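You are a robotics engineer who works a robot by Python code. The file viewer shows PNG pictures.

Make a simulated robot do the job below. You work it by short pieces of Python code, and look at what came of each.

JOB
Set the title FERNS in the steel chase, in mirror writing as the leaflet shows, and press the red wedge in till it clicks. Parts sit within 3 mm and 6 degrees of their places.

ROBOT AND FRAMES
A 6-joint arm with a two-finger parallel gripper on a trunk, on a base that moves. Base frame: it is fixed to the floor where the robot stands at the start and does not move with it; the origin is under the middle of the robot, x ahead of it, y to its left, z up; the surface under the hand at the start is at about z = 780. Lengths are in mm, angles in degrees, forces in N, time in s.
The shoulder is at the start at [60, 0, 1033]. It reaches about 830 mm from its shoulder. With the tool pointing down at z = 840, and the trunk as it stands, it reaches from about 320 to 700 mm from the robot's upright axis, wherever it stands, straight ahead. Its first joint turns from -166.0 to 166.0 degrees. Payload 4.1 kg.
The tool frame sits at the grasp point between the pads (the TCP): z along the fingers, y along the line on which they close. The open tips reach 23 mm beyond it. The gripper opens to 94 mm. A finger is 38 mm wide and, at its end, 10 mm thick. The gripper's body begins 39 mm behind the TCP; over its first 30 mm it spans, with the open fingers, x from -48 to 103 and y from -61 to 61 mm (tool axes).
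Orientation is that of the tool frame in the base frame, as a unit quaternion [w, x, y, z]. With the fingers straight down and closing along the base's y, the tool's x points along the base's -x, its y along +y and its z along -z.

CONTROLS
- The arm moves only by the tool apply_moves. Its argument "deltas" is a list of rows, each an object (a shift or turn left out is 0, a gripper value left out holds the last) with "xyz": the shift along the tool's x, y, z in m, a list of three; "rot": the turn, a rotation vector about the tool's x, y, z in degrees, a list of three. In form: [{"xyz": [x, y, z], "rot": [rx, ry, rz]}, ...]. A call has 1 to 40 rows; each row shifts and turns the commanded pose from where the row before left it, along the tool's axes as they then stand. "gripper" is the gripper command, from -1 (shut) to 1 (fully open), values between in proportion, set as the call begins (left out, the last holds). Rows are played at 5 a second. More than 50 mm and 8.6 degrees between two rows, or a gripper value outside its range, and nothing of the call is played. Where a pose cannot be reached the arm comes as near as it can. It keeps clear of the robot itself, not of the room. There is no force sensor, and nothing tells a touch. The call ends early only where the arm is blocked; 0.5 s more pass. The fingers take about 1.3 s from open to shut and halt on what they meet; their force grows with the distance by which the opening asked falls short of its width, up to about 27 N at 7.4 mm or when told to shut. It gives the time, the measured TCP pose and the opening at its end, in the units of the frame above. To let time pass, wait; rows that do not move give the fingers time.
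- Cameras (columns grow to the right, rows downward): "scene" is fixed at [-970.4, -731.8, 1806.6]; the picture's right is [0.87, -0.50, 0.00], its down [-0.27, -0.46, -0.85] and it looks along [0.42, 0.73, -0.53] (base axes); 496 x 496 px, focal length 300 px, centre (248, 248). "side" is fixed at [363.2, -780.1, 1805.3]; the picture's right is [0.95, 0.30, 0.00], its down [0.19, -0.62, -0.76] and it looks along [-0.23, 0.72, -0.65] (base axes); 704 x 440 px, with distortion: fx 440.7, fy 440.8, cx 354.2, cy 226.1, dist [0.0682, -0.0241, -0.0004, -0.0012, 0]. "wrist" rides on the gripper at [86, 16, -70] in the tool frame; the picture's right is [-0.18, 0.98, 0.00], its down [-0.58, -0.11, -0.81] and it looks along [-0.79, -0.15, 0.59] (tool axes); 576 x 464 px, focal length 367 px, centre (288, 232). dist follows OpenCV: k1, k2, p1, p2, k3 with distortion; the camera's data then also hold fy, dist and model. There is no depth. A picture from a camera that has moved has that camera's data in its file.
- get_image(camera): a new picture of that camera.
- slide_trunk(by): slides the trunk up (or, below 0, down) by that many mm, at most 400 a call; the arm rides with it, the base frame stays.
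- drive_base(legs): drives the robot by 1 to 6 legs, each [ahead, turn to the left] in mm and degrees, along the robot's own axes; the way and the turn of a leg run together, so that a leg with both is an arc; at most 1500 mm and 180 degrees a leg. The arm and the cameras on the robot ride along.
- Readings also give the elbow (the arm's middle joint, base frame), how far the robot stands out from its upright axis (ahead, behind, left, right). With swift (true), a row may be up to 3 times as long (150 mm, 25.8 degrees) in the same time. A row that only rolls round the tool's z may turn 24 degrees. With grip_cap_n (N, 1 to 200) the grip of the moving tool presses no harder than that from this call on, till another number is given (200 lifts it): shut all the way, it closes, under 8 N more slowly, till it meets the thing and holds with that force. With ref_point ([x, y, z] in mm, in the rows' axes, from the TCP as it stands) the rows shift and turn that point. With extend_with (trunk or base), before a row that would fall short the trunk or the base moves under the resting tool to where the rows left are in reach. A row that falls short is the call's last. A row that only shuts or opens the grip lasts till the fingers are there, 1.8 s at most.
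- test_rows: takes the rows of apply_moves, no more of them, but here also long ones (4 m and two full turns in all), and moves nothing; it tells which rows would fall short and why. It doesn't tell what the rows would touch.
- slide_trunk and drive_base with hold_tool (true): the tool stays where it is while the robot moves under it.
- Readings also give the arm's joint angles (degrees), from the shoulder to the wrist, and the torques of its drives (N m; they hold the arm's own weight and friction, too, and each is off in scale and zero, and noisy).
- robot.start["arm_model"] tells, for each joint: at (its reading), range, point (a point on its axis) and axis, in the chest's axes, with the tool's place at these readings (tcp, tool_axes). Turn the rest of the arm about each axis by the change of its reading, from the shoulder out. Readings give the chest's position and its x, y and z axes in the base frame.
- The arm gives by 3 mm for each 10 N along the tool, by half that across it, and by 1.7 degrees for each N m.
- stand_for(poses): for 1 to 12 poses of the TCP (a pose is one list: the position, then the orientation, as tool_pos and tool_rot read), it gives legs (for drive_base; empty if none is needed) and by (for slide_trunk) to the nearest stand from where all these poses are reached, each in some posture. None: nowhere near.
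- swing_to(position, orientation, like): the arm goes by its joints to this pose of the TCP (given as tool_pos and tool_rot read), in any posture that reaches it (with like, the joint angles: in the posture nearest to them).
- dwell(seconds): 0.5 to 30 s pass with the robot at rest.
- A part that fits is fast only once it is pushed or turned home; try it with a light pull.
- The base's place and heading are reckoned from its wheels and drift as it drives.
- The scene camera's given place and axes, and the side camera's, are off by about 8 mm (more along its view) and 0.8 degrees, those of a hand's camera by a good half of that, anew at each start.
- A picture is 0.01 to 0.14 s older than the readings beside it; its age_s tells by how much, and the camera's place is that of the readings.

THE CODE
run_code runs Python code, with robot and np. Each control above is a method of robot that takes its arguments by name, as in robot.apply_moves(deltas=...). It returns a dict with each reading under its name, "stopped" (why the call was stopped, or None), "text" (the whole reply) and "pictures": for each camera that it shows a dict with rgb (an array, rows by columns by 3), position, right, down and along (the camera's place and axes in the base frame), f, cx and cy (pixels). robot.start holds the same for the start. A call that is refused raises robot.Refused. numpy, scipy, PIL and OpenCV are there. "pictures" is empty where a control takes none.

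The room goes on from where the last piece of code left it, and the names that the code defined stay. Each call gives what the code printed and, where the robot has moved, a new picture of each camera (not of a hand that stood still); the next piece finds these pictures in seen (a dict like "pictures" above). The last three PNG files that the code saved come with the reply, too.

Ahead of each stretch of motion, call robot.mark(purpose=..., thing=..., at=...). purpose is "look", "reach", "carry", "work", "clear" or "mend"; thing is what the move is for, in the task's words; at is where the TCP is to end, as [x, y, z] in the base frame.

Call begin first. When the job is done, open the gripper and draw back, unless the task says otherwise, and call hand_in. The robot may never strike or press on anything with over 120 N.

Request:
begin()

```text
The code runs in /workdir/runs/start0.
clock: 0.0
tool_pos: [360.6, -218.9, 1052.5]
tool_rot: [0.0, 0.0, 1.0, 0.0]
opening: 93.8
joint angles: [36.0, 3.0, 0.0, 112.6, 0.0, 64.4, -36.0]
joint torques: [-0.58, -9.61, -0.12, -7.15, 0.02, 0.06, 0.0]
elbow: [104.1, -31.8, 1341.2]
trunk travel left (down, up): [-463.0, 127.0]
robot x, y, heading: [5.2, 0.3, -0.1]
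stands out: [414.0, 260.0, 276.0, 280.0]
chest position: [0.4, -0.4, 1032.0]
chest axes: [[1.0, 0.0, 0.0], [0.0, 1.0, 0.0], [0.0, 0.0, 1.0]]
at 0 s; pictures: scene, wrist, side
```

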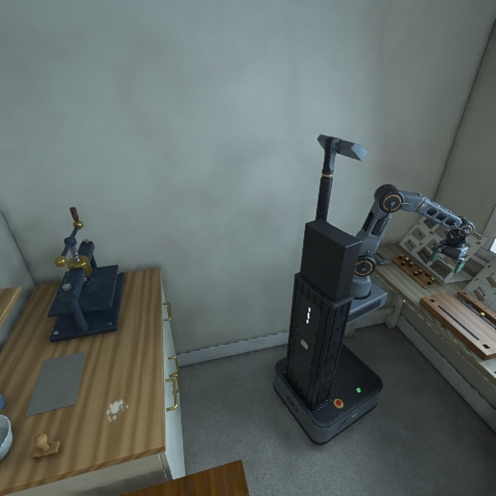

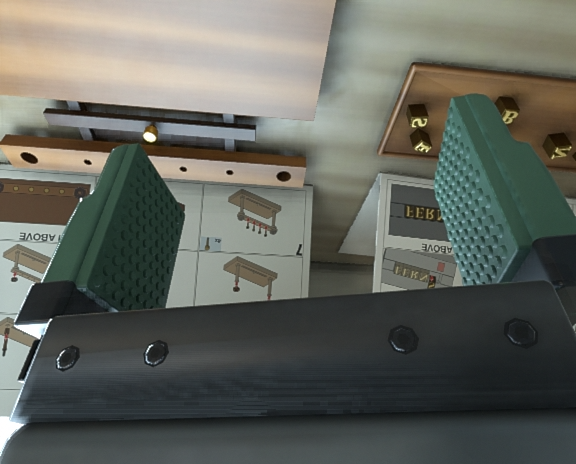

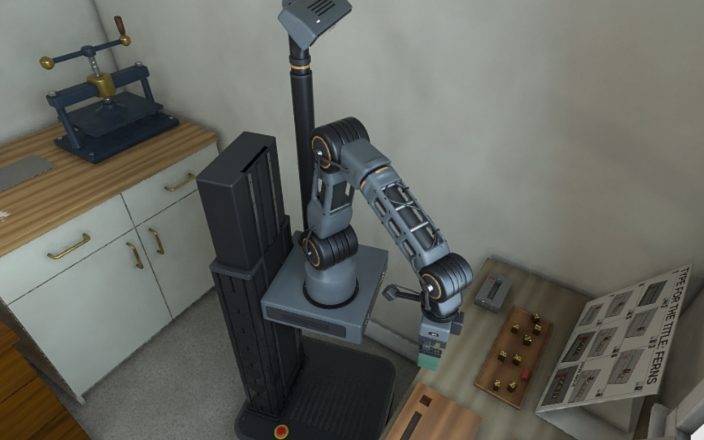

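```python
from PIL import Image
import cv2, json
s=robot.start
print(s.keys())
print(s['arm_model'])
for k,p in s['pictures'].items():
    print(k,{a:(b if a!='rgb' else b.shape) for a,b in p.items()})
def save(name,img,box=None,sc=2):
    im=Image.fromarray(np.asarray(img).astype(np.uint8))
    if box: im=im.crop(box)
    im=im.resize((int(im.width*sc),int(im.height*sc)),Image.BICUBIC)
    im.save(name)
P=s['pictures']
save('a.png',P['side']['rgb'],(440,230,704,440),5)
save('b.png',P['wrist']['rgb'],None,2)
save('c.png',P['scene']['rgb'],(370,190,496,370),6)
```

```text
dict_keys(['stopped', 'text', 'clock', 'tool_pos', 'tool_rot', 'opening', 'joint angles', 'joint torques', 'elbow', 'trunk travel left (down, up)', 'robot x, y, heading', 'stands out', 'chest position', 'chest axes', 'pictures', 'arm_model'])
{'at': [36.0, 3.02, 0.0, 112.58, -0.01, 64.4, -35.99], 'range': [[-164.0, 164.0], [-84.0, 118.0], [0.0, 0.0], [2.0, 147.0], [-164.0, 164.0], [-115.0, 115.0], [-172.0, 172.0]], 'point': [[60.0, 0.0, -160.8], [60.0, 0.0, 0.1], [64.0, -2.9, 93.6], [102.6, -30.9, 309.9], [193.9, -97.3, 296.0], [361.0, -218.7, 197.0], [361.0, -218.7, 127.0]], 'axis': [[0.0, 0.0, -1.0], [0.5877, 0.8091, 0.0], [0.0, 0.0, 0.0], [0.5877, 0.8091, 0.0], [0.7296, -0.53, -0.4321], [0.5877, 0.8091, -0.0001], [0.0, -0.0001, -1.0]], 'slides': [False, False, False, False, False, False, False], 'tcp': [361.0, -218.7, 20.0], 'tool_axes': [[-1.0, 0.0001, 0.0], [0.0001, 1.0, -0.0001], [0.0, -0.0001, -1.0]]}
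scene {'position': array([-970.4, -731.8, 1806.6]), 'right': array([ 0.8653, -0.5013,  0.    ]), 'down': array([-0.2659, -0.459 , -0.8477]), 'along': array([ 0.4249,  0.7335, -0.5304]), 'f': 299.9, 'cx': 248.0, 'cy': 248.0, 'age_s': 0.054, 'rgb': (496, 496, 3)}
wrist {'position': array([ 275.5, -202.9, 1120.8]), 'right': array([0.1849, 0.9828, 0.0016]), 'down': array([ 0.5799, -0.1104,  0.8072]), 'along': array([ 0.7934, -0.1483, -0.5903]), 'f': 367.4, 'cx': 288.0, 'cy': 232.0, 'age_s': 0.038, 'rgb': (464, 576, 3)}
side {'position': array([ 363.2, -780.1, 1805.3]), 'right': array([0.9543, 0.299 , 0.    ]), 'down': array([ 0.1947, -0.6214, -0.7589]), 'along': array([-0.2269,  0.7242, -0.6512]), 'f': 440.7, 'cx': 354.2, 'cy': 226.1, 'fy': 440.8, 'dist': array([ 0.0682, -0.0241, -0.0004, -0.0012,  0.    ]), 'model': 'radial', 'age_s': 0.067, 'rgb': (440, 704, 3)}
at 0 s; pictures: a.png, b.png, c.png
```

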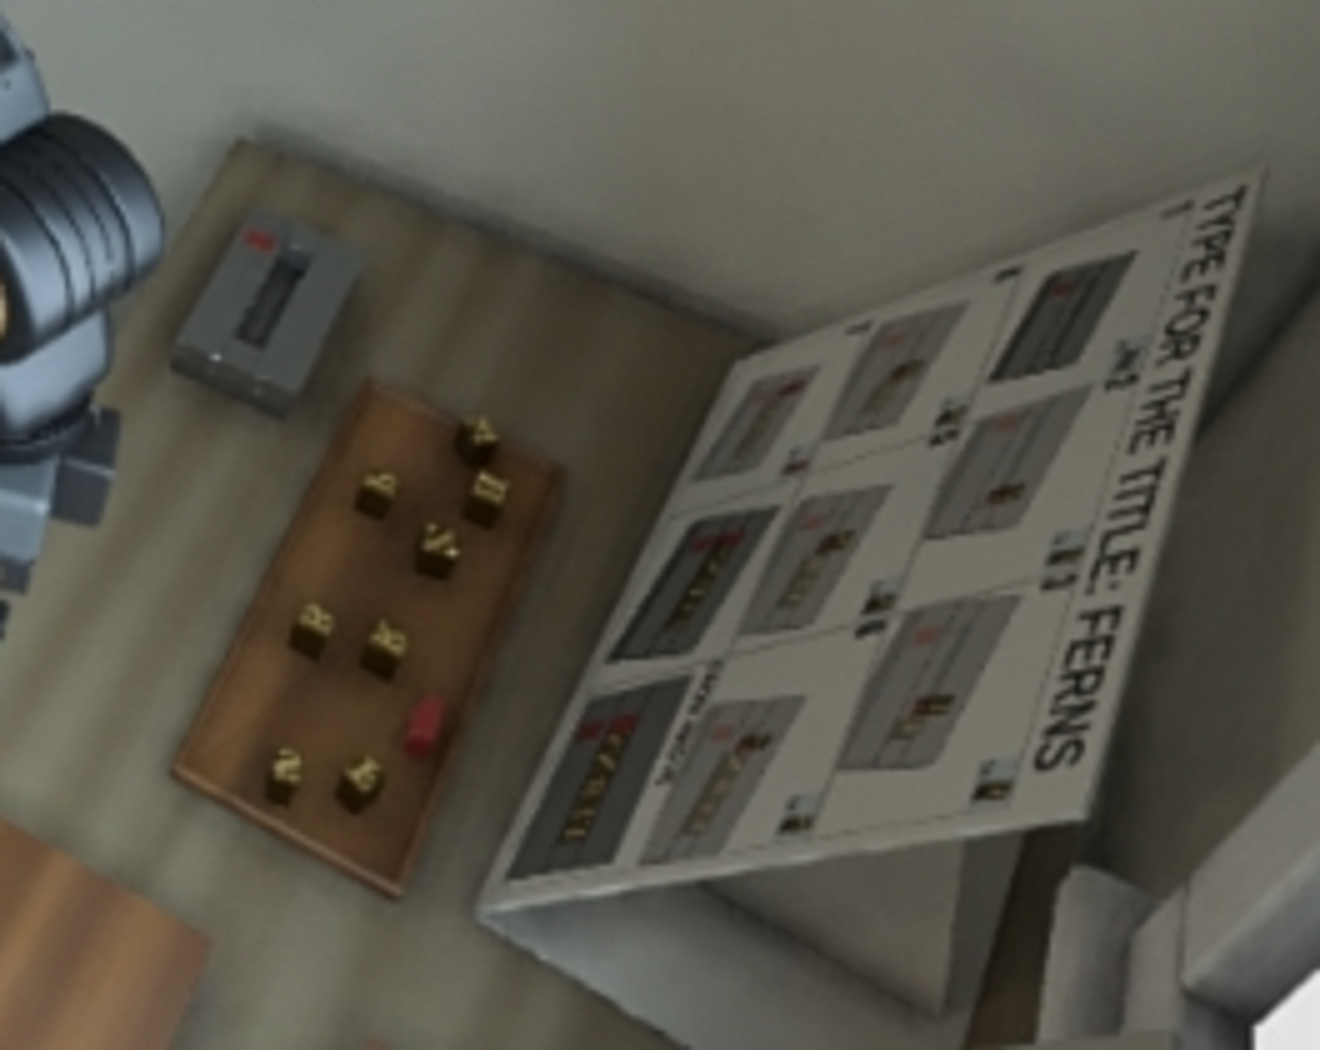

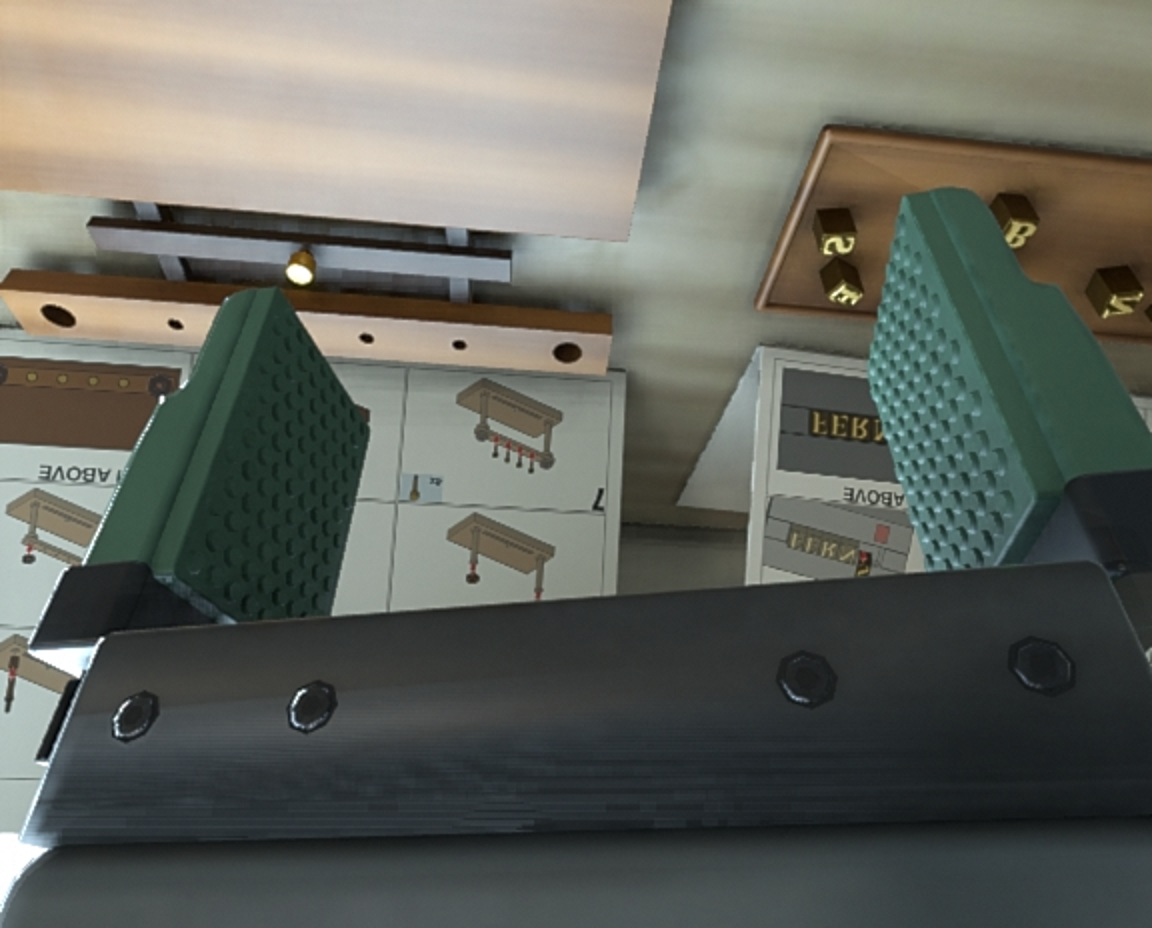

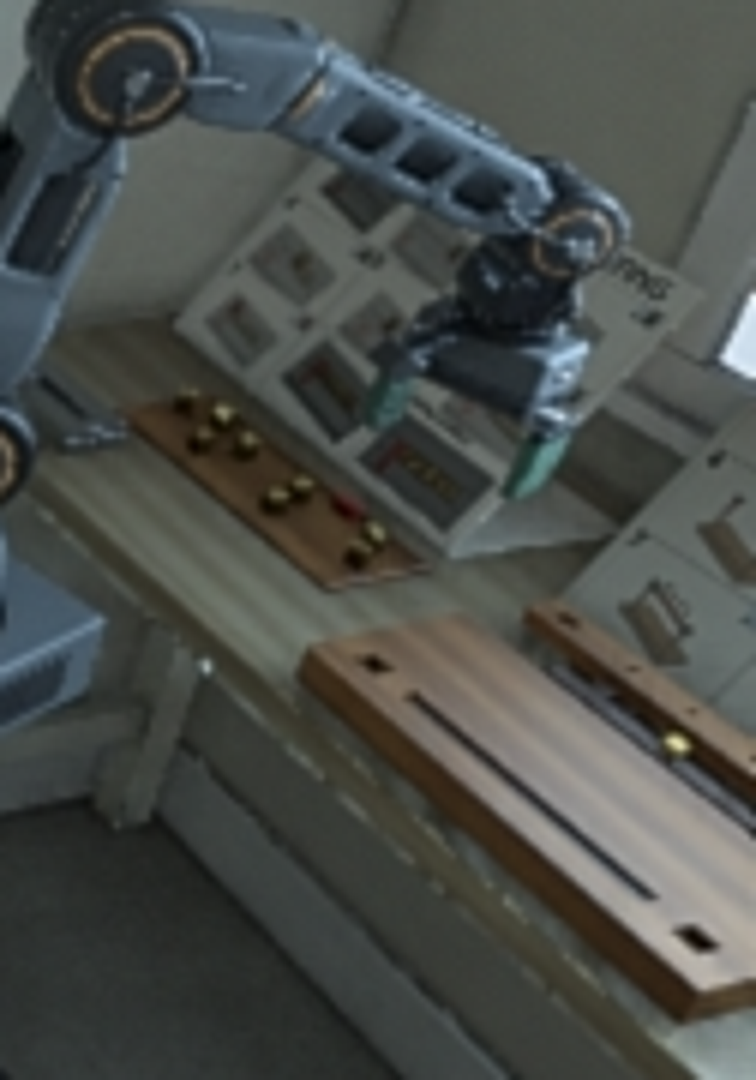

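```python
from scipy.spatial.transform import Rotation as Rot
def ray(p,u,v):
    fy=p.get('fy',p['f'])
    if 'dist' in p:
        K=np.array([[p['f'],0,p['cx']],[0,fy,p['cy']],[0,0,1.]])
        x,y=cv2.undistortPoints(np.array([[[u,v]]],float),K,np.array(p['dist'],float))[0,0]
    else:
        x,y=(u-p['cx'])/p['f'],(v-p['cy'])/fy
    d=x*np.array(p['right'])+y*np.array(p['down'])+np.array(p['along'])
    return d/np.linalg.norm(d)
def unproj(p,u,v,z):
    d=ray(p,u,v); o=np.array(p['position'],float)
    return o+d*(z-o[2])/d[2]
def proj(p,X):
    X=np.atleast_2d(np.array(X,float))-np.array(p['position'])
    x=X@p['right']/(X@p['along']); y=X@p['down']/(X@p['along'])
    if 'dist' in p:
        k1,k2,p1,p2,k3=p['dist']; r2=x*x+y*y; f=1+k1*r2+k2*r2**2+k3*r2**3
        x,y=x*f+2*p1*x*y+p2*(r2+2*x*x), y*f+p1*(r2+2*y*y)+2*p2*x*y
    return np.stack([p['cx']+p['f']*x,p['cy']+p.get('fy',p['f'])*y],-1)
def tri(obs):
    A=np.zeros((3,3));b=np.zeros(3)
    for p,u,v in obs:
        d=ray(p,u,v);M=np.eye(3)-np.outer(d,d);A+=M;b+=M@np.array(p['position'])
    X=np.linalg.solve(A,b)
    return X,[np.round(proj(p,X)[0]-[u,v],1) for p,u,v in obs]
np.set_printoptions(precision=1,suppress=True)
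sd=P['side']
def S(u,v): return (440+u/5-.5,230+v/5-.5)
for n,(u,v,z) in dict(trayA=(172,770,790),trayB=(400,893,790),trayC=(563,465,790),trayD=(370,380,790),ch1=(175,345,800),ch2=(290,395,800),ch3=(365,255,800),ch4=(255,210,800),chred=(260,240,800),
   S=(287,768,810),E=(362,775,810),wedge=(425,720,800),B=(315,617,810),R=(388,635,810),N=(440,540,810),P=(380,485,810),H=(490,487,810),F=(480,430,810),lf1=(480,912,780),lf2=(740,355,780),tab=(242,142,780)).items():
    print(n,unproj(sd,*S(u,v),z))
w=P['wrist']
print(tri([(sd,*S(287,768)),(w,838/2,243/2)]))
print(tri([(sd,*S(362,775)),(w,846/2,293/2)]))
print(tri([(sd,*S(315,617)),(w,1018/2,233/2)]))
print(tri([(sd,*S(172,770)),(w,826/2,127/2)]))
print(tri([(sd,*S(400,893)),(w,757/2,305/2)]))
print(tri([(sd,*S(480,912)),(w,759/2,346/2)]))
# rectified top view
def topview(p,x0,x1,y0,y1,z,res=4):
    xs=np.arange(x1,x0,-1/res); ys=np.arange(y1,y0,-1/res)
    YY,XX=np.meshgrid(ys,xs)
    uv=proj(p,np.stack([XX.ravel(),YY.ravel(),np.full(XX.size,z)],-1)).reshape(*XX.shape,2).astype(np.float32)
    return cv2.remap(p['rgb'],uv[...,0],uv[...,1],cv2.INTER_CUBIC)
save('a.png',topview(sd,300,750,-200,450,800,2),None,1)
```

```text
trayA [ 471.8 -133.7  790. ]
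trayB [ 579.5 -163.9  790. ]
trayC [659.8 120.2 790. ]
trayD [556.5 149.7 790. ]
ch1 [446.2 132.8 800. ]
ch2 [512.  115.3 800. ]
ch3 [548.4 239.4 800. ]
ch4 [482.5 257.7 800. ]
chred [487.3 232.8 800. ]
S [ 522.4 -128.2  810. ]
E [ 556.8 -120.7  810. ]
wedge [587.4 -73.8 800. ]
B [531.1 -37.5 810. ]
R [566.8 -36.9 810. ]
N [591.3  31.1 810. ]
P [560.3  58.  810. ]
H [616.4  74.9 810. ]
F [611.4 113.4 810. ]
lf1 [ 617.5 -155.7  780. ]
lf2 [762.4 244.5 780. ]
tab [472.3 338.4 780. ]
(array([ 525.7, -120.8,  809.8]), [array([ 1.6, -2.2]), array([-5.4, -3.7])])
(array([ 559.8, -113.6,  810.3]), [array([ 1.4, -2.3]), array([-5.2, -3.3])])
(array([531.4, -37. , 817.8]), [array([ 0.8, -1.9]), array([-5.2, -2.3])])
(array([ 475.7, -125.6,  786.9]), [array([ 1.7, -1.8]), array([-5. , -4.2])])
(array([ 583.5, -155.5,  785.3]), [array([ 1.4, -1.8]), array([-3.6, -2.7])])
(array([ 618.9, -153.6,  785.1]), [array([ 1.2, -1.7]), array([-3.1, -2.3])])
at 0 s; pictures: a.png
```

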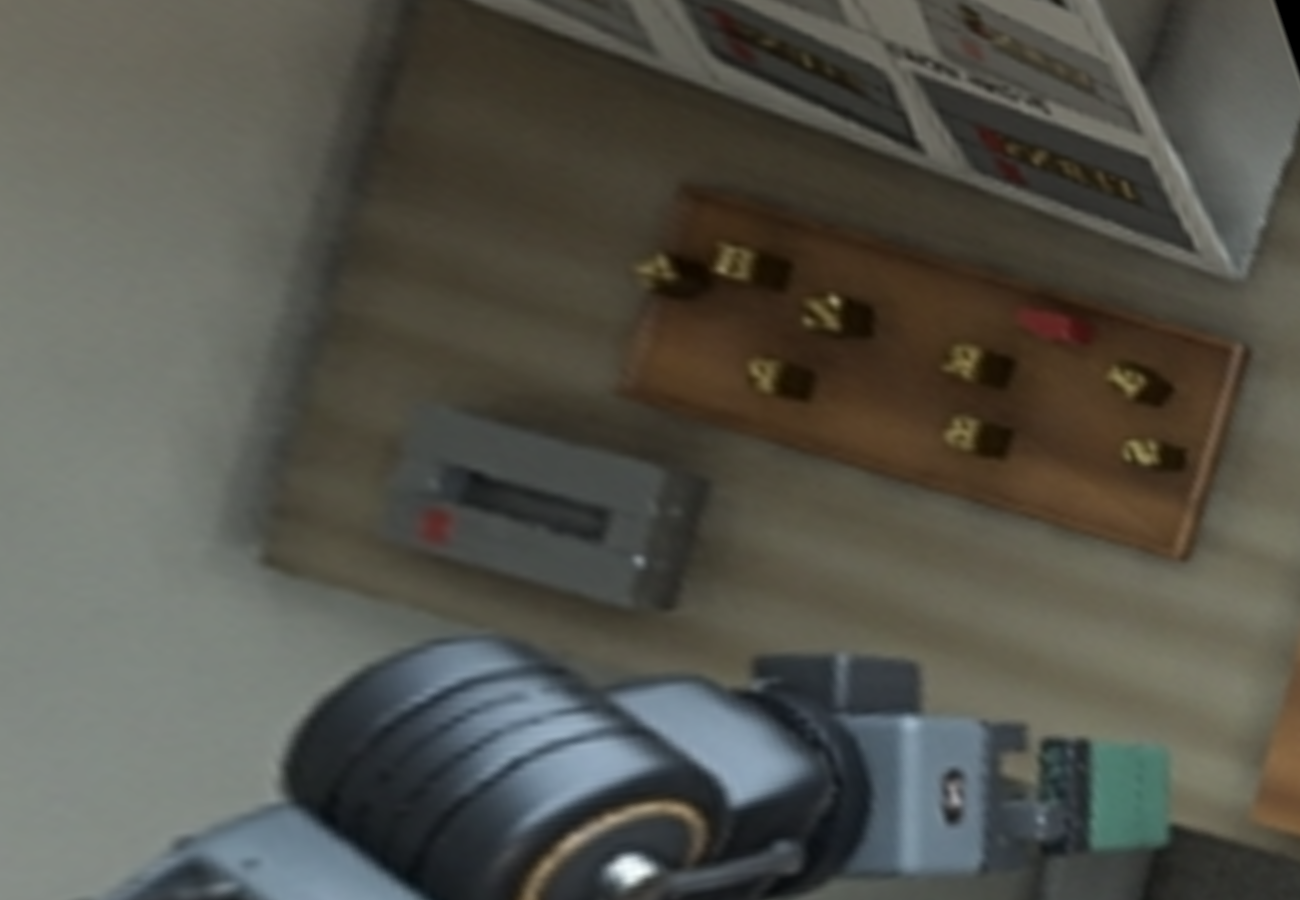

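```python
def grab(cam,n=6):
    ims=[]
    for i in range(n):
        r=robot.get_image(camera=cam); p=r['pictures'][cam]; ims.append(p['rgb'].astype(np.float32))
    p=dict(p); p['rgb']=np.clip(np.mean(ims,0),0,255).astype(np.uint8); p['sd']=np.std(ims,0).mean()
    return p
sd0=grab('side',10); print(sd0['sd'])
src=np.float32([S(1265,170),S(1085,820),S(480,912),S(740,355)])
dst=np.float32([[0,0],[1400,0],[1400,1100],[0,1100]])
H=cv2.getPerspectiveTransform(src,dst)
im=cv2.warpPerspective(sd0['rgb'],H,(1400,1100),flags=cv2.INTER_LANCZOS4).astype(float)
save('a.png',np.clip(im*1.8,0,255),None,1)
w0=grab('wrist',6)
save('b.png',w0['rgb'][::-1,::-1],(0,150,230,420),4)
```

```text
0.7063789
at 0 s; pictures: a.png, b.png
```

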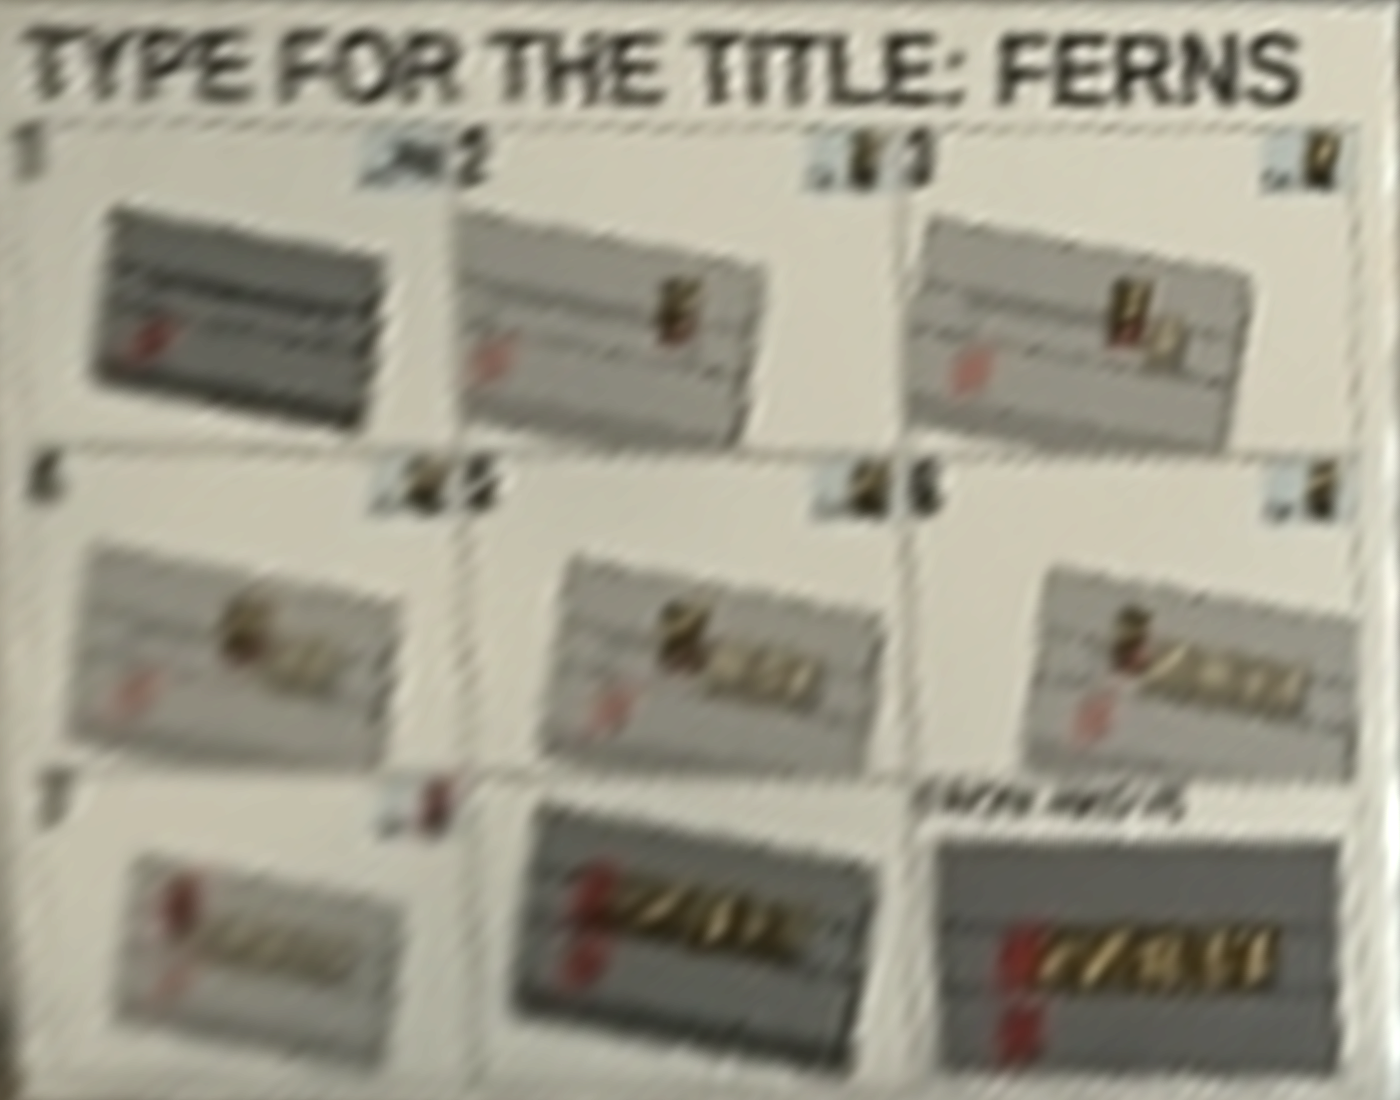

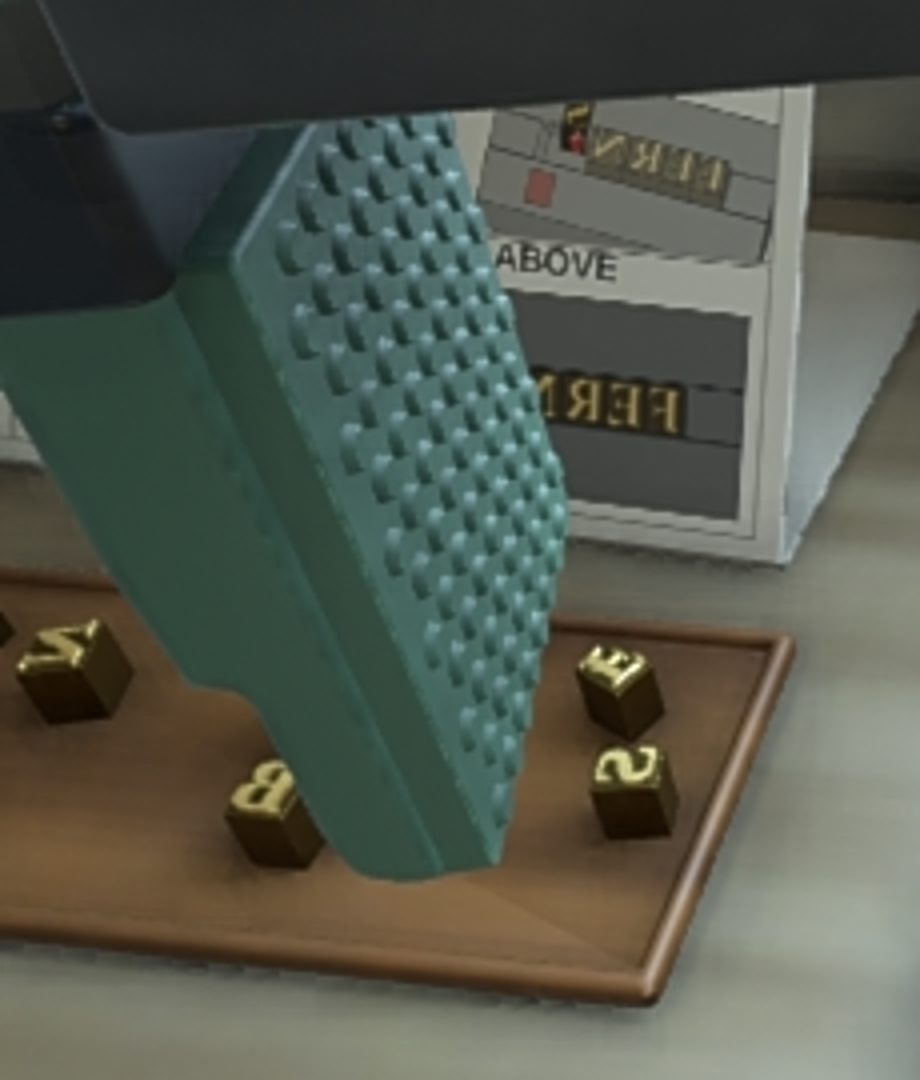

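```python
def Rq(q): return Rot.from_quat([q[1],q[2],q[3],q[0]])
def Ryaw(yaw): return Rot.from_euler('z',yaw,degrees=True)*Rq([0,0,1,0])
def yaw_of(R):
    x=R.as_matrix()[:,0]; return np.degrees(np.arctan2(-x[1],-x[0]))
R0=Rq(s['tool_rot']); T0=np.array(s['tool_pos'])
Cpos=R0.inv().apply(w['position']-T0); Cax=np.array([R0.inv().apply(w[k]) for k in('right','down','along')])
np.set_printoptions(precision=3,suppress=True)
print(Cpos,Cax, s['tool_rot'], s['tool_pos'])
def camat(pos,R):
    return dict(position=np.array(pos)+R.apply(Cpos),right=R.apply(Cax[0]),down=R.apply(Cax[1]),along=R.apply(Cax[2]),f=w['f'],cx=288.,cy=232.)
pts=dict(S=(525,-122,812),E=(559,-115,812),W=(590,-70,800),B=(533,-35,812),R=(568,-33,812),N=(592,33,812),P=(561,60,812),H=(617,77,812),F=(612,115,812),c1=(446,135,805),c2=(512,117,805),c3=(548,240,805),c4=(482,258,805),L1=(618,-155,780),L2=(762,244,780))
def preview(poses,base=None):
    out=[]
    for pos,yaw in poses:
        c=camat(pos,Ryaw(yaw)); im=(w0['rgb'] if base is None else base).copy()//2
        for n,X in pts.items():
            if (np.array(X)-c['position'])@c['along']<10: continue
            u,v=proj(c,X)[0]
            cv2.circle(im,(int(u),int(v)),4,(255,255,0),-1); cv2.putText(im,n,(int(u)+5,int(v)),0,.5,(255,255,255),1)
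        out.append(im)
    while len(out)%2: out.append(out[0]*0)
    return np.vstack([np.hstack(out[i:i+2]) for i in range(0,len(out),2)])
save('a.png',preview([((440,-110,1000),22),((470,-70,980),35),((510,-20,950),50),((550,40,920),65)]),None,1)
```

```text
[ 85.1  16.  -68.3] [[-0.185  0.983 -0.002]
 [-0.58  -0.11  -0.807]
 [-0.793 -0.148  0.59 ]] [0.0, 0.0, 1.0, 0.0] [360.6, -218.9, 1052.5]
at 0 s; pictures: a.png
```

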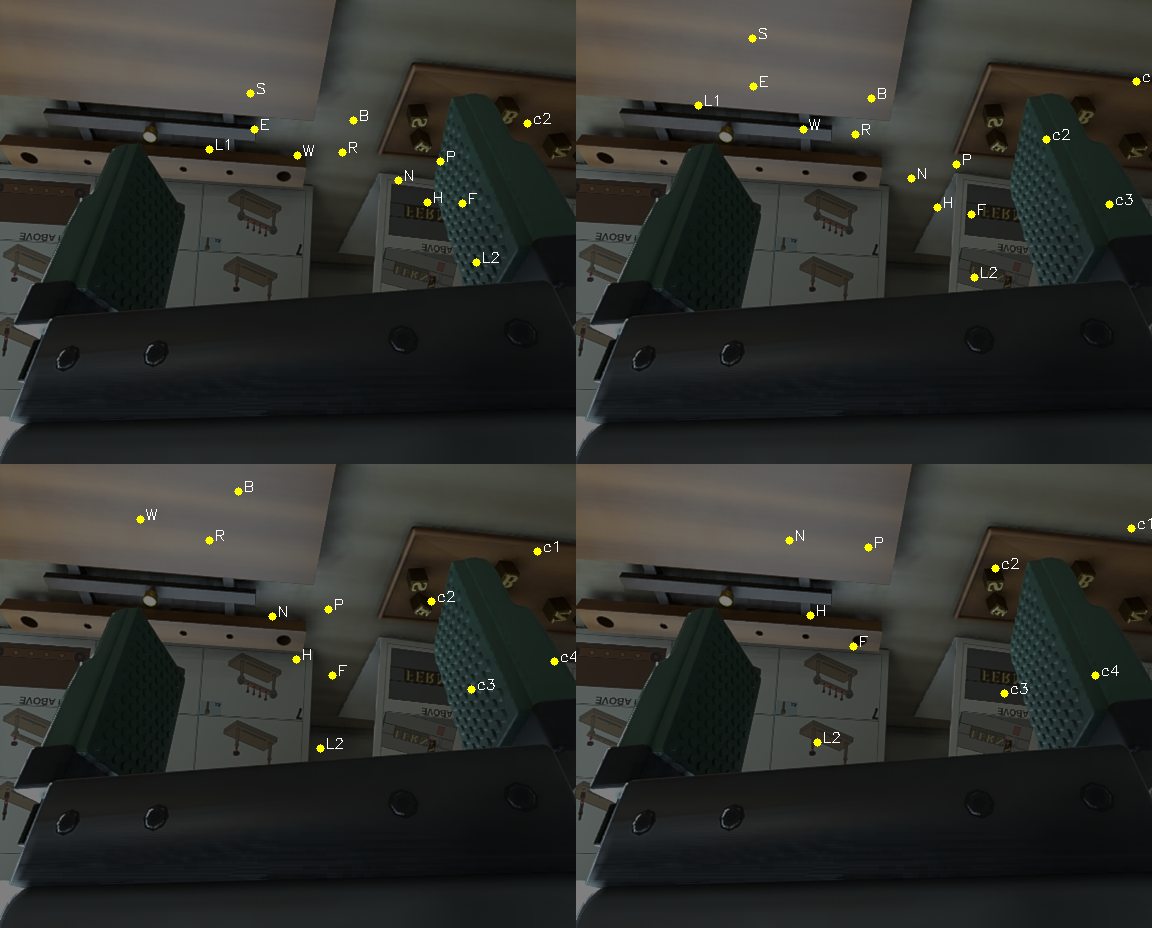

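```python
cmd=dict(p=T0.copy(),R=R0)
LOG=[]   # wrist pictures with poses
last=s
def rows_from(poses):
    p,R=cmd['p'].copy(),cmd['R']; rows=[]
    for q,Q in poses:
        rows.append(dict(xyz=(R.inv().apply(np.array(q)-p)/1000).tolist(),rot=np.degrees((R.inv()*Q).as_rotvec()).tolist()))
        p,R=np.array(q,float),Q
    return rows
def plan(wps,v=40.,wv=7.5,blend=25.,acc=14.,vend=None):
    # wps: [x,y,z,yaw]; corners are rounded, speed in mm per row is ramped
    W=np.array([[*cmd['p'],yaw_of(cmd['R'])]]+[list(x) for x in wps],float)
    sc=np.array([1,1,1,v/wv]); Q=W*sc
    L=lambda d: np.maximum(np.linalg.norm(d[...,:3],axis=-1),np.abs(d[...,3]))
    pl=[Q[0]]
    for i in range(1,len(Q)-1):
        a,b=Q[i-1]-Q[i],Q[i+1]-Q[i]
        bl=blend[i-1] if np.ndim(blend) else blend
        A=Q[i]+a*min(.5,bl/max(L(a),1e-6)); B=Q[i]+b*min(.5,bl/max(L(b),1e-6))
        for t in np.linspace(0,1,12): pl.append((1-t)**2*A+2*t*(1-t)*Q[i]+t*t*B)
    pl.append(Q[-1]); pl=np.array(pl)
    sl=np.r_[0,np.cumsum(L(np.diff(pl,axis=0))+1e-9)]; T=sl[-1]
    ss=np.linspace(0,T,2001); mid=(ss[1:]+ss[:-1])/2
    vel=np.minimum(v,np.minimum(np.sqrt(2*acc*mid),np.sqrt(2*(vend or acc)*(T-mid))))
    tt=np.r_[0,np.cumsum(np.diff(ss)/vel)]; n=max(1,int(np.ceil(tt[-1])))
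    sq=np.interp(np.linspace(0,tt[-1],n+1)[1:],tt,ss)
    X=np.stack([np.interp(sq,sl,pl[:,k]) for k in range(4)],-1)/sc
    return [(x[:3],Ryaw(x[3])) for x in X]
def show(r):
    print('t',r['clock'],'pos',r['tool_pos'],'yaw %.2f'%yaw_of(Rq(r['tool_rot'])),'rot',r['tool_rot'],'open',r['opening'],'stop',r['stopped'],'| cmd',np.round(cmd['p'],2),'%.2f'%yaw_of(cmd['R']))
    print('  q',r['joint angles'],'tau',r['joint torques'],'chest',r['chest position'])
def play(poses,**kw):
    global last
    rows=rows_from(poses)
    r=robot.apply_moves(deltas=rows,**kw)
    cmd['p'],cmd['R']=np.array(poses[-1][0],float),poses[-1][1]
    last=r; show(r); return r
def go(wps,v=40.,wv=7.5,blend=25.,acc=14.,vend=None,**kw): return play(plan(wps,v,wv,blend,acc,vend),**kw)
def snap(n=6):
    p=grab('wrist',n); p['tp']=np.array(last['tool_pos']); p['tq']=np.array(last['tool_rot']); p['open']=last['opening']; p['cp']=cmd['p'].copy(); p['cR']=cmd['R']
    LOG.append(p); print('snap',len(LOG)-1); return p
w0.update(tp=T0.copy(),tq=np.array(s['tool_rot']),open=s['opening'],cp=T0.copy(),cR=R0); LOG.append(w0)
robot.mark(purpose='reach',thing='type F',at=[611,113,815])
r=go([[470,-75,980,32]])
print(r['text'])
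w1=snap()
save('a.png',w1['rgb'][::-1,::-1],(0,150,576,464),2.5)
```

```text
t 2.1 pos [469.9, -76.1, 979.8] yaw 31.91 rot [-0.001, -0.275, 0.962, -0.001] open 93.8 stop None | cmd [470. -75. 980.] 32.00
  q [10.4, 16.2, 0.0, 109.2, -0.2, 54.7, -42.1] tau [-0.27, -12.98, -0.38, -6.6, 0.11, -0.02, -0.04] chest [0.3, -0.3, 1032.0]
clock: 2.1
tool_pos: [469.9, -76.1, 979.8]
tool_rot: [-0.001, -0.275, 0.962, -0.001]
opening: 93.8
joint angles: [10.4, 16.2, 0.0, 109.2, -0.2, 54.7, -42.1]
joint torques: [-0.27, -12.98, -0.38, -6.6, 0.11, -0.02, -0.04]
elbow: [179.8, -20.9, 1321.6]
joints allow a turn about the tool's z of: [210.0, -130.0]
trunk travel left (down, up): [-463.0, 127.0]
robot x, y, heading: [5.2, 0.3, -0.1]
stands out: [520.0, 260.0, 276.0, 268.0]
chest position: [0.3, -0.3, 1032.0]
chest axes: [[1.0, 0.0, 0.0001], [0.0, 1.0, 0.0], [-0.0001, 0.0, 1.0]]
snap 1
at 2 s; pictures: scene, wrist, side, a.png
```

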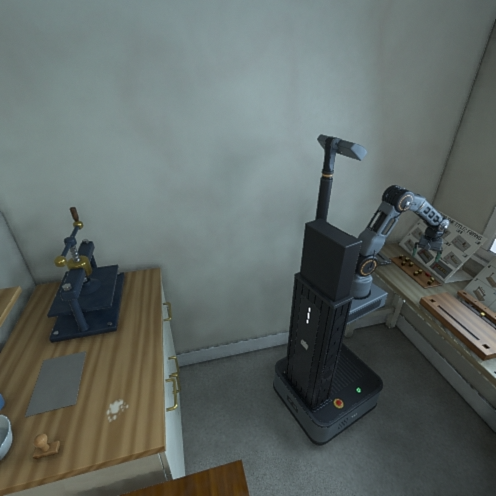

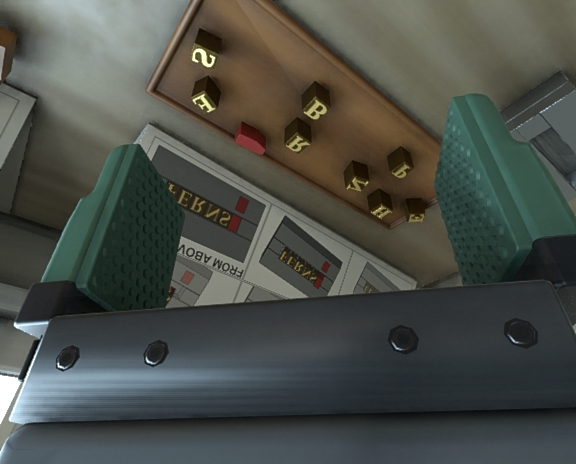

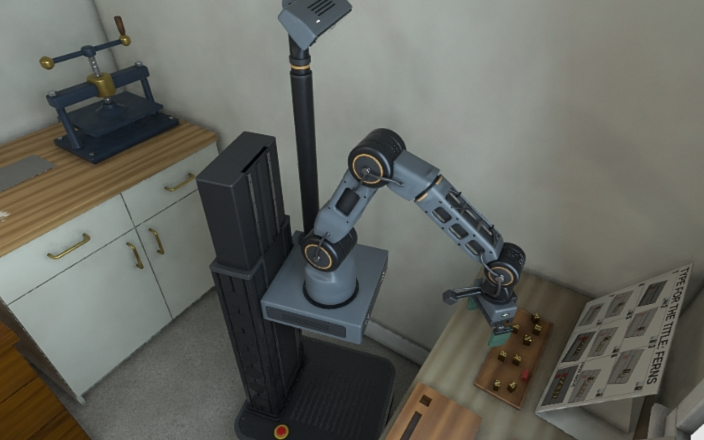

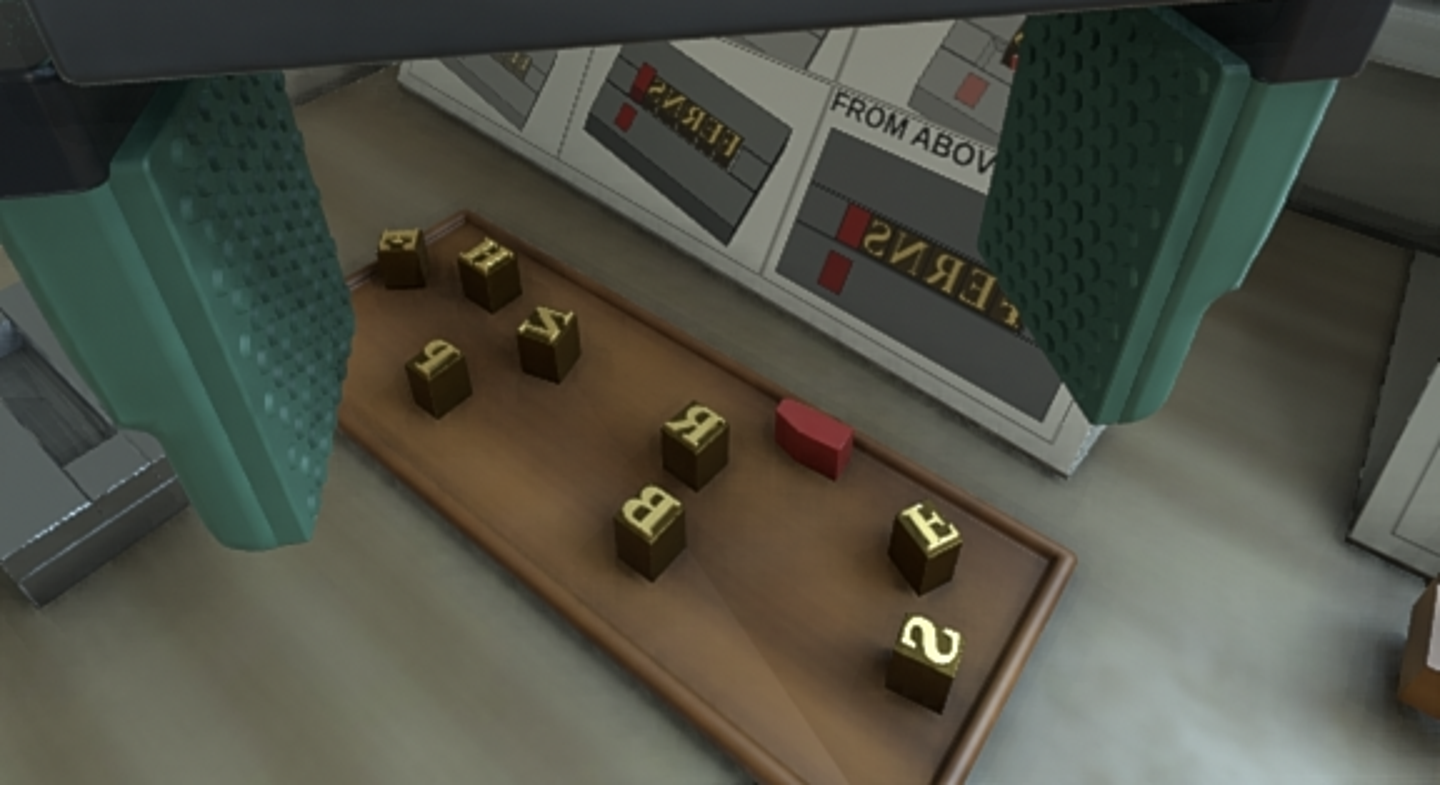

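```python
print({k:w1[k] for k in('position','right','down','along')}, camat(w1['tp'],Rq(w1['tq'])))
def gam(im,g=0.7,k=1.): return 255*np.clip(k*im.astype(float)/255,0,1)**g
save('a.png',gam(topview(w1,480,660,-170,150,810,4.5)),None,1)
save('b.png',gam(w1['rgb'][::-1,::-1]),(135,225,255,325),10)
save('c.png',gam(w1['rgb'][::-1,::-1]),(235,295,405,445),7)
```

```text
{'position': array([ 388.9, -107.4, 1048.2]), 'right': array([-0.363,  0.932, -0.002]), 'down': array([0.552, 0.217, 0.805]), 'along': array([ 0.75 ,  0.291, -0.594])} {'position': array([ 389.295, -107.327, 1048.288]), 'right': array([-0.362,  0.932, -0.   ]), 'down': array([0.552, 0.215, 0.806]), 'along': array([ 0.751,  0.292, -0.592]), 'f': 367.4, 'cx': 288.0, 'cy': 232.0}
at 2 s; pictures: a.png, b.png, c.png
```

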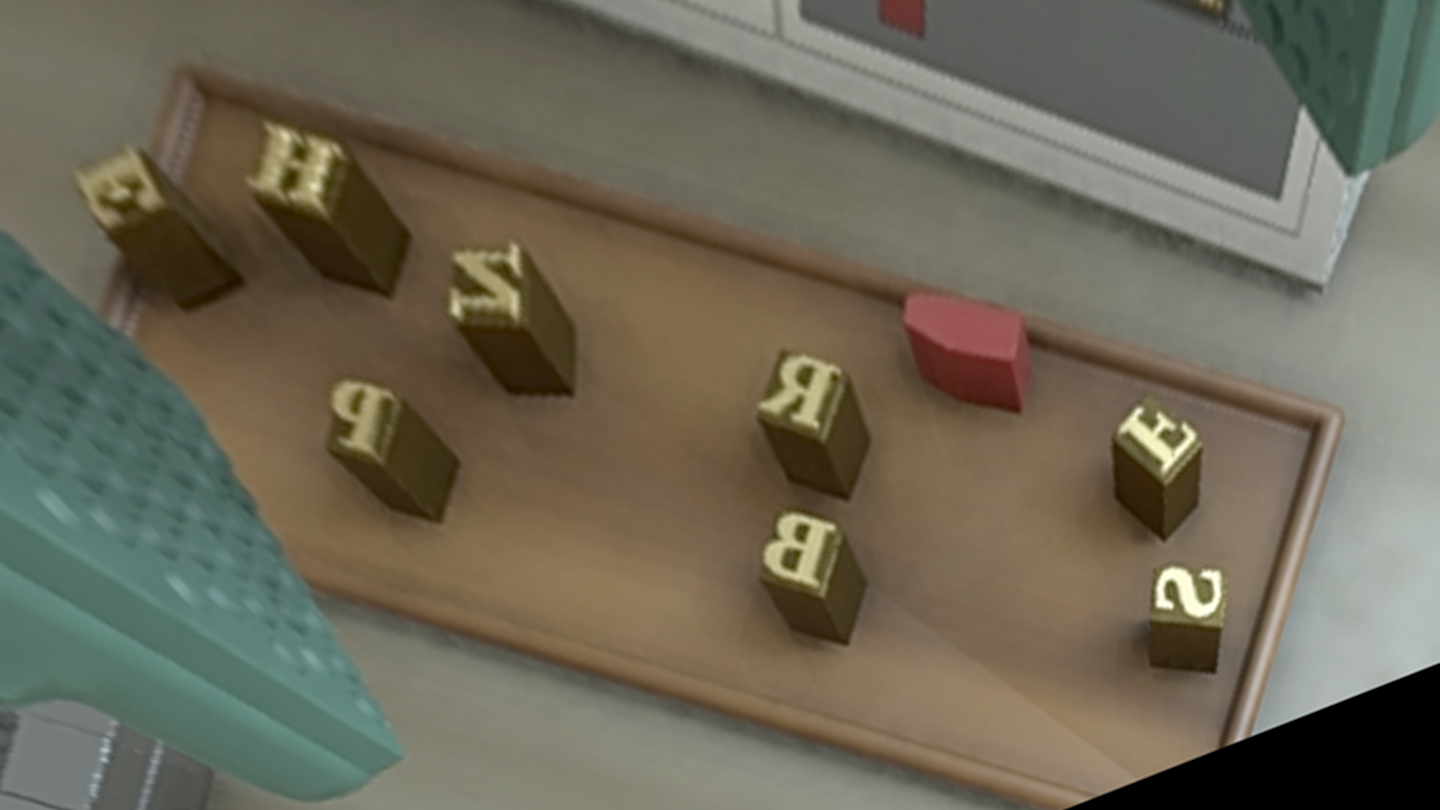

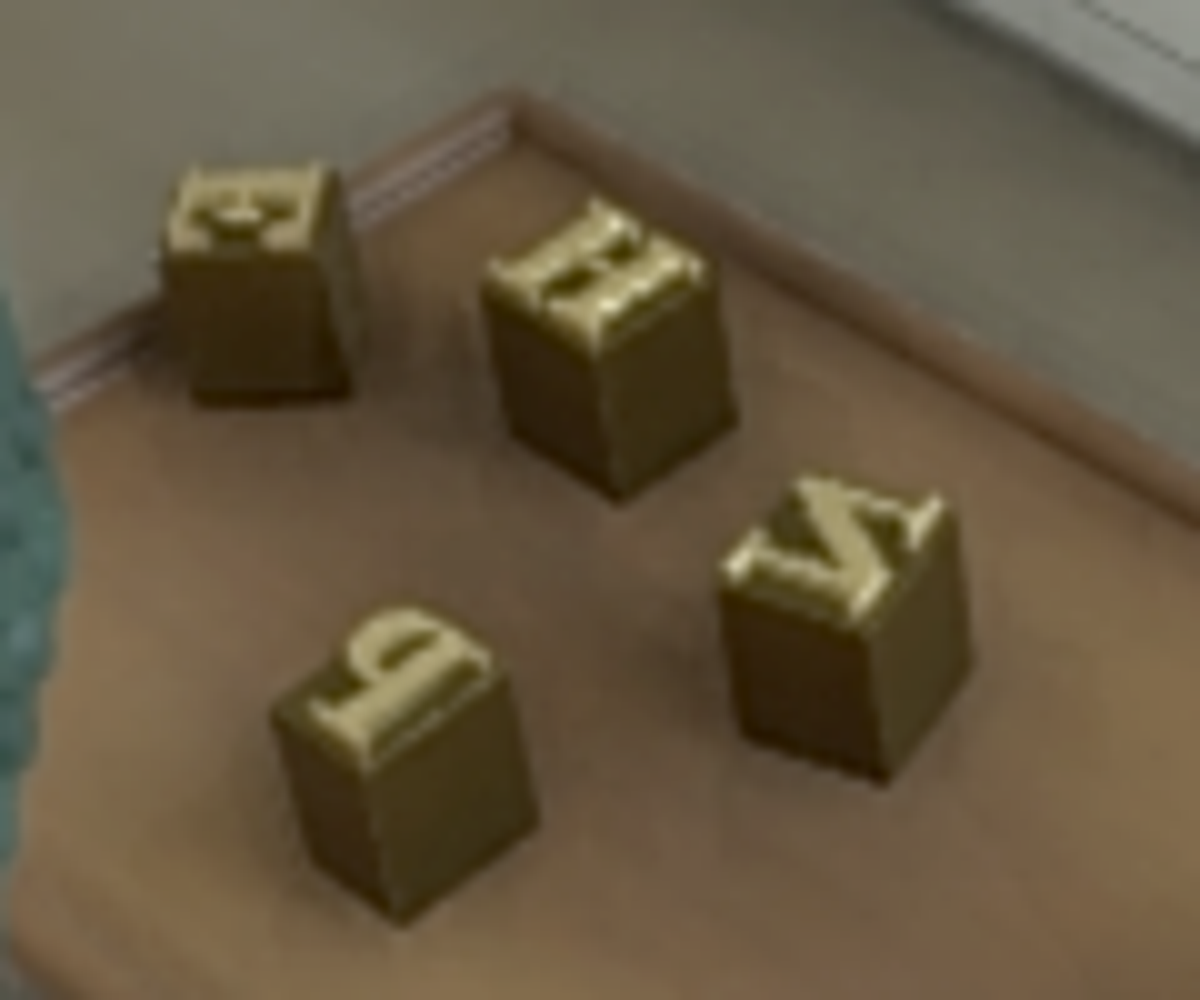

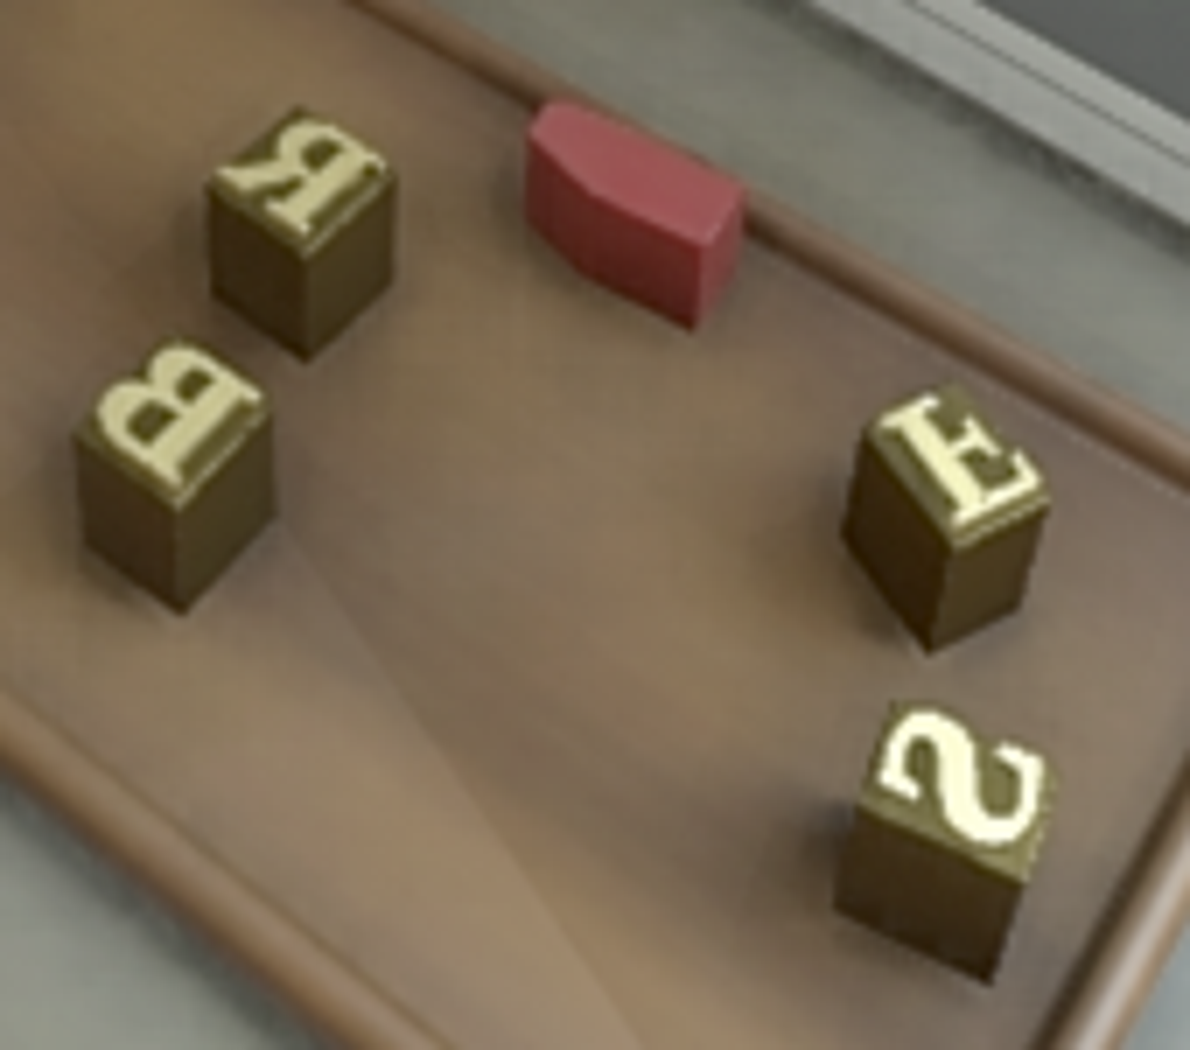

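```python
def crop(p,x0,y0,x1,y1,sc,name,g=0.7,k=1.,ov=None):
    im=gam(p['rgb'][::-1,::-1],g,k).astype(np.uint8)[y0:y1,x0:x1]
    im=np.ascontiguousarray(cv2.resize(im,None,fx=sc,fy=sc,interpolation=cv2.INTER_CUBIC))
    if ov is not None:
        for (a,b,col) in ov:
            f=lambda q:(int(round(((575-q[0])-x0+.5)*sc*16)),int(round(((463-q[1])-y0+.5)*sc*16)))
            cv2.line(im,f(a),f(b),col,1,cv2.LINE_AA,4)
    if name: Image.fromarray(im).save(name)
    return im
def PK(x0,y0,sc): return lambda X,Y:(575-(x0+X/sc-.5),463-(y0+Y/sc-.5))
crop(w0,110,290,210,410,9,'a.png')
crop(w0,0,290,100,380,10,'b.png')
crop(w1,330,330,440,464,8,'c.png')
```

```text
at 2 s; pictures: a.png, b.png, c.png
```

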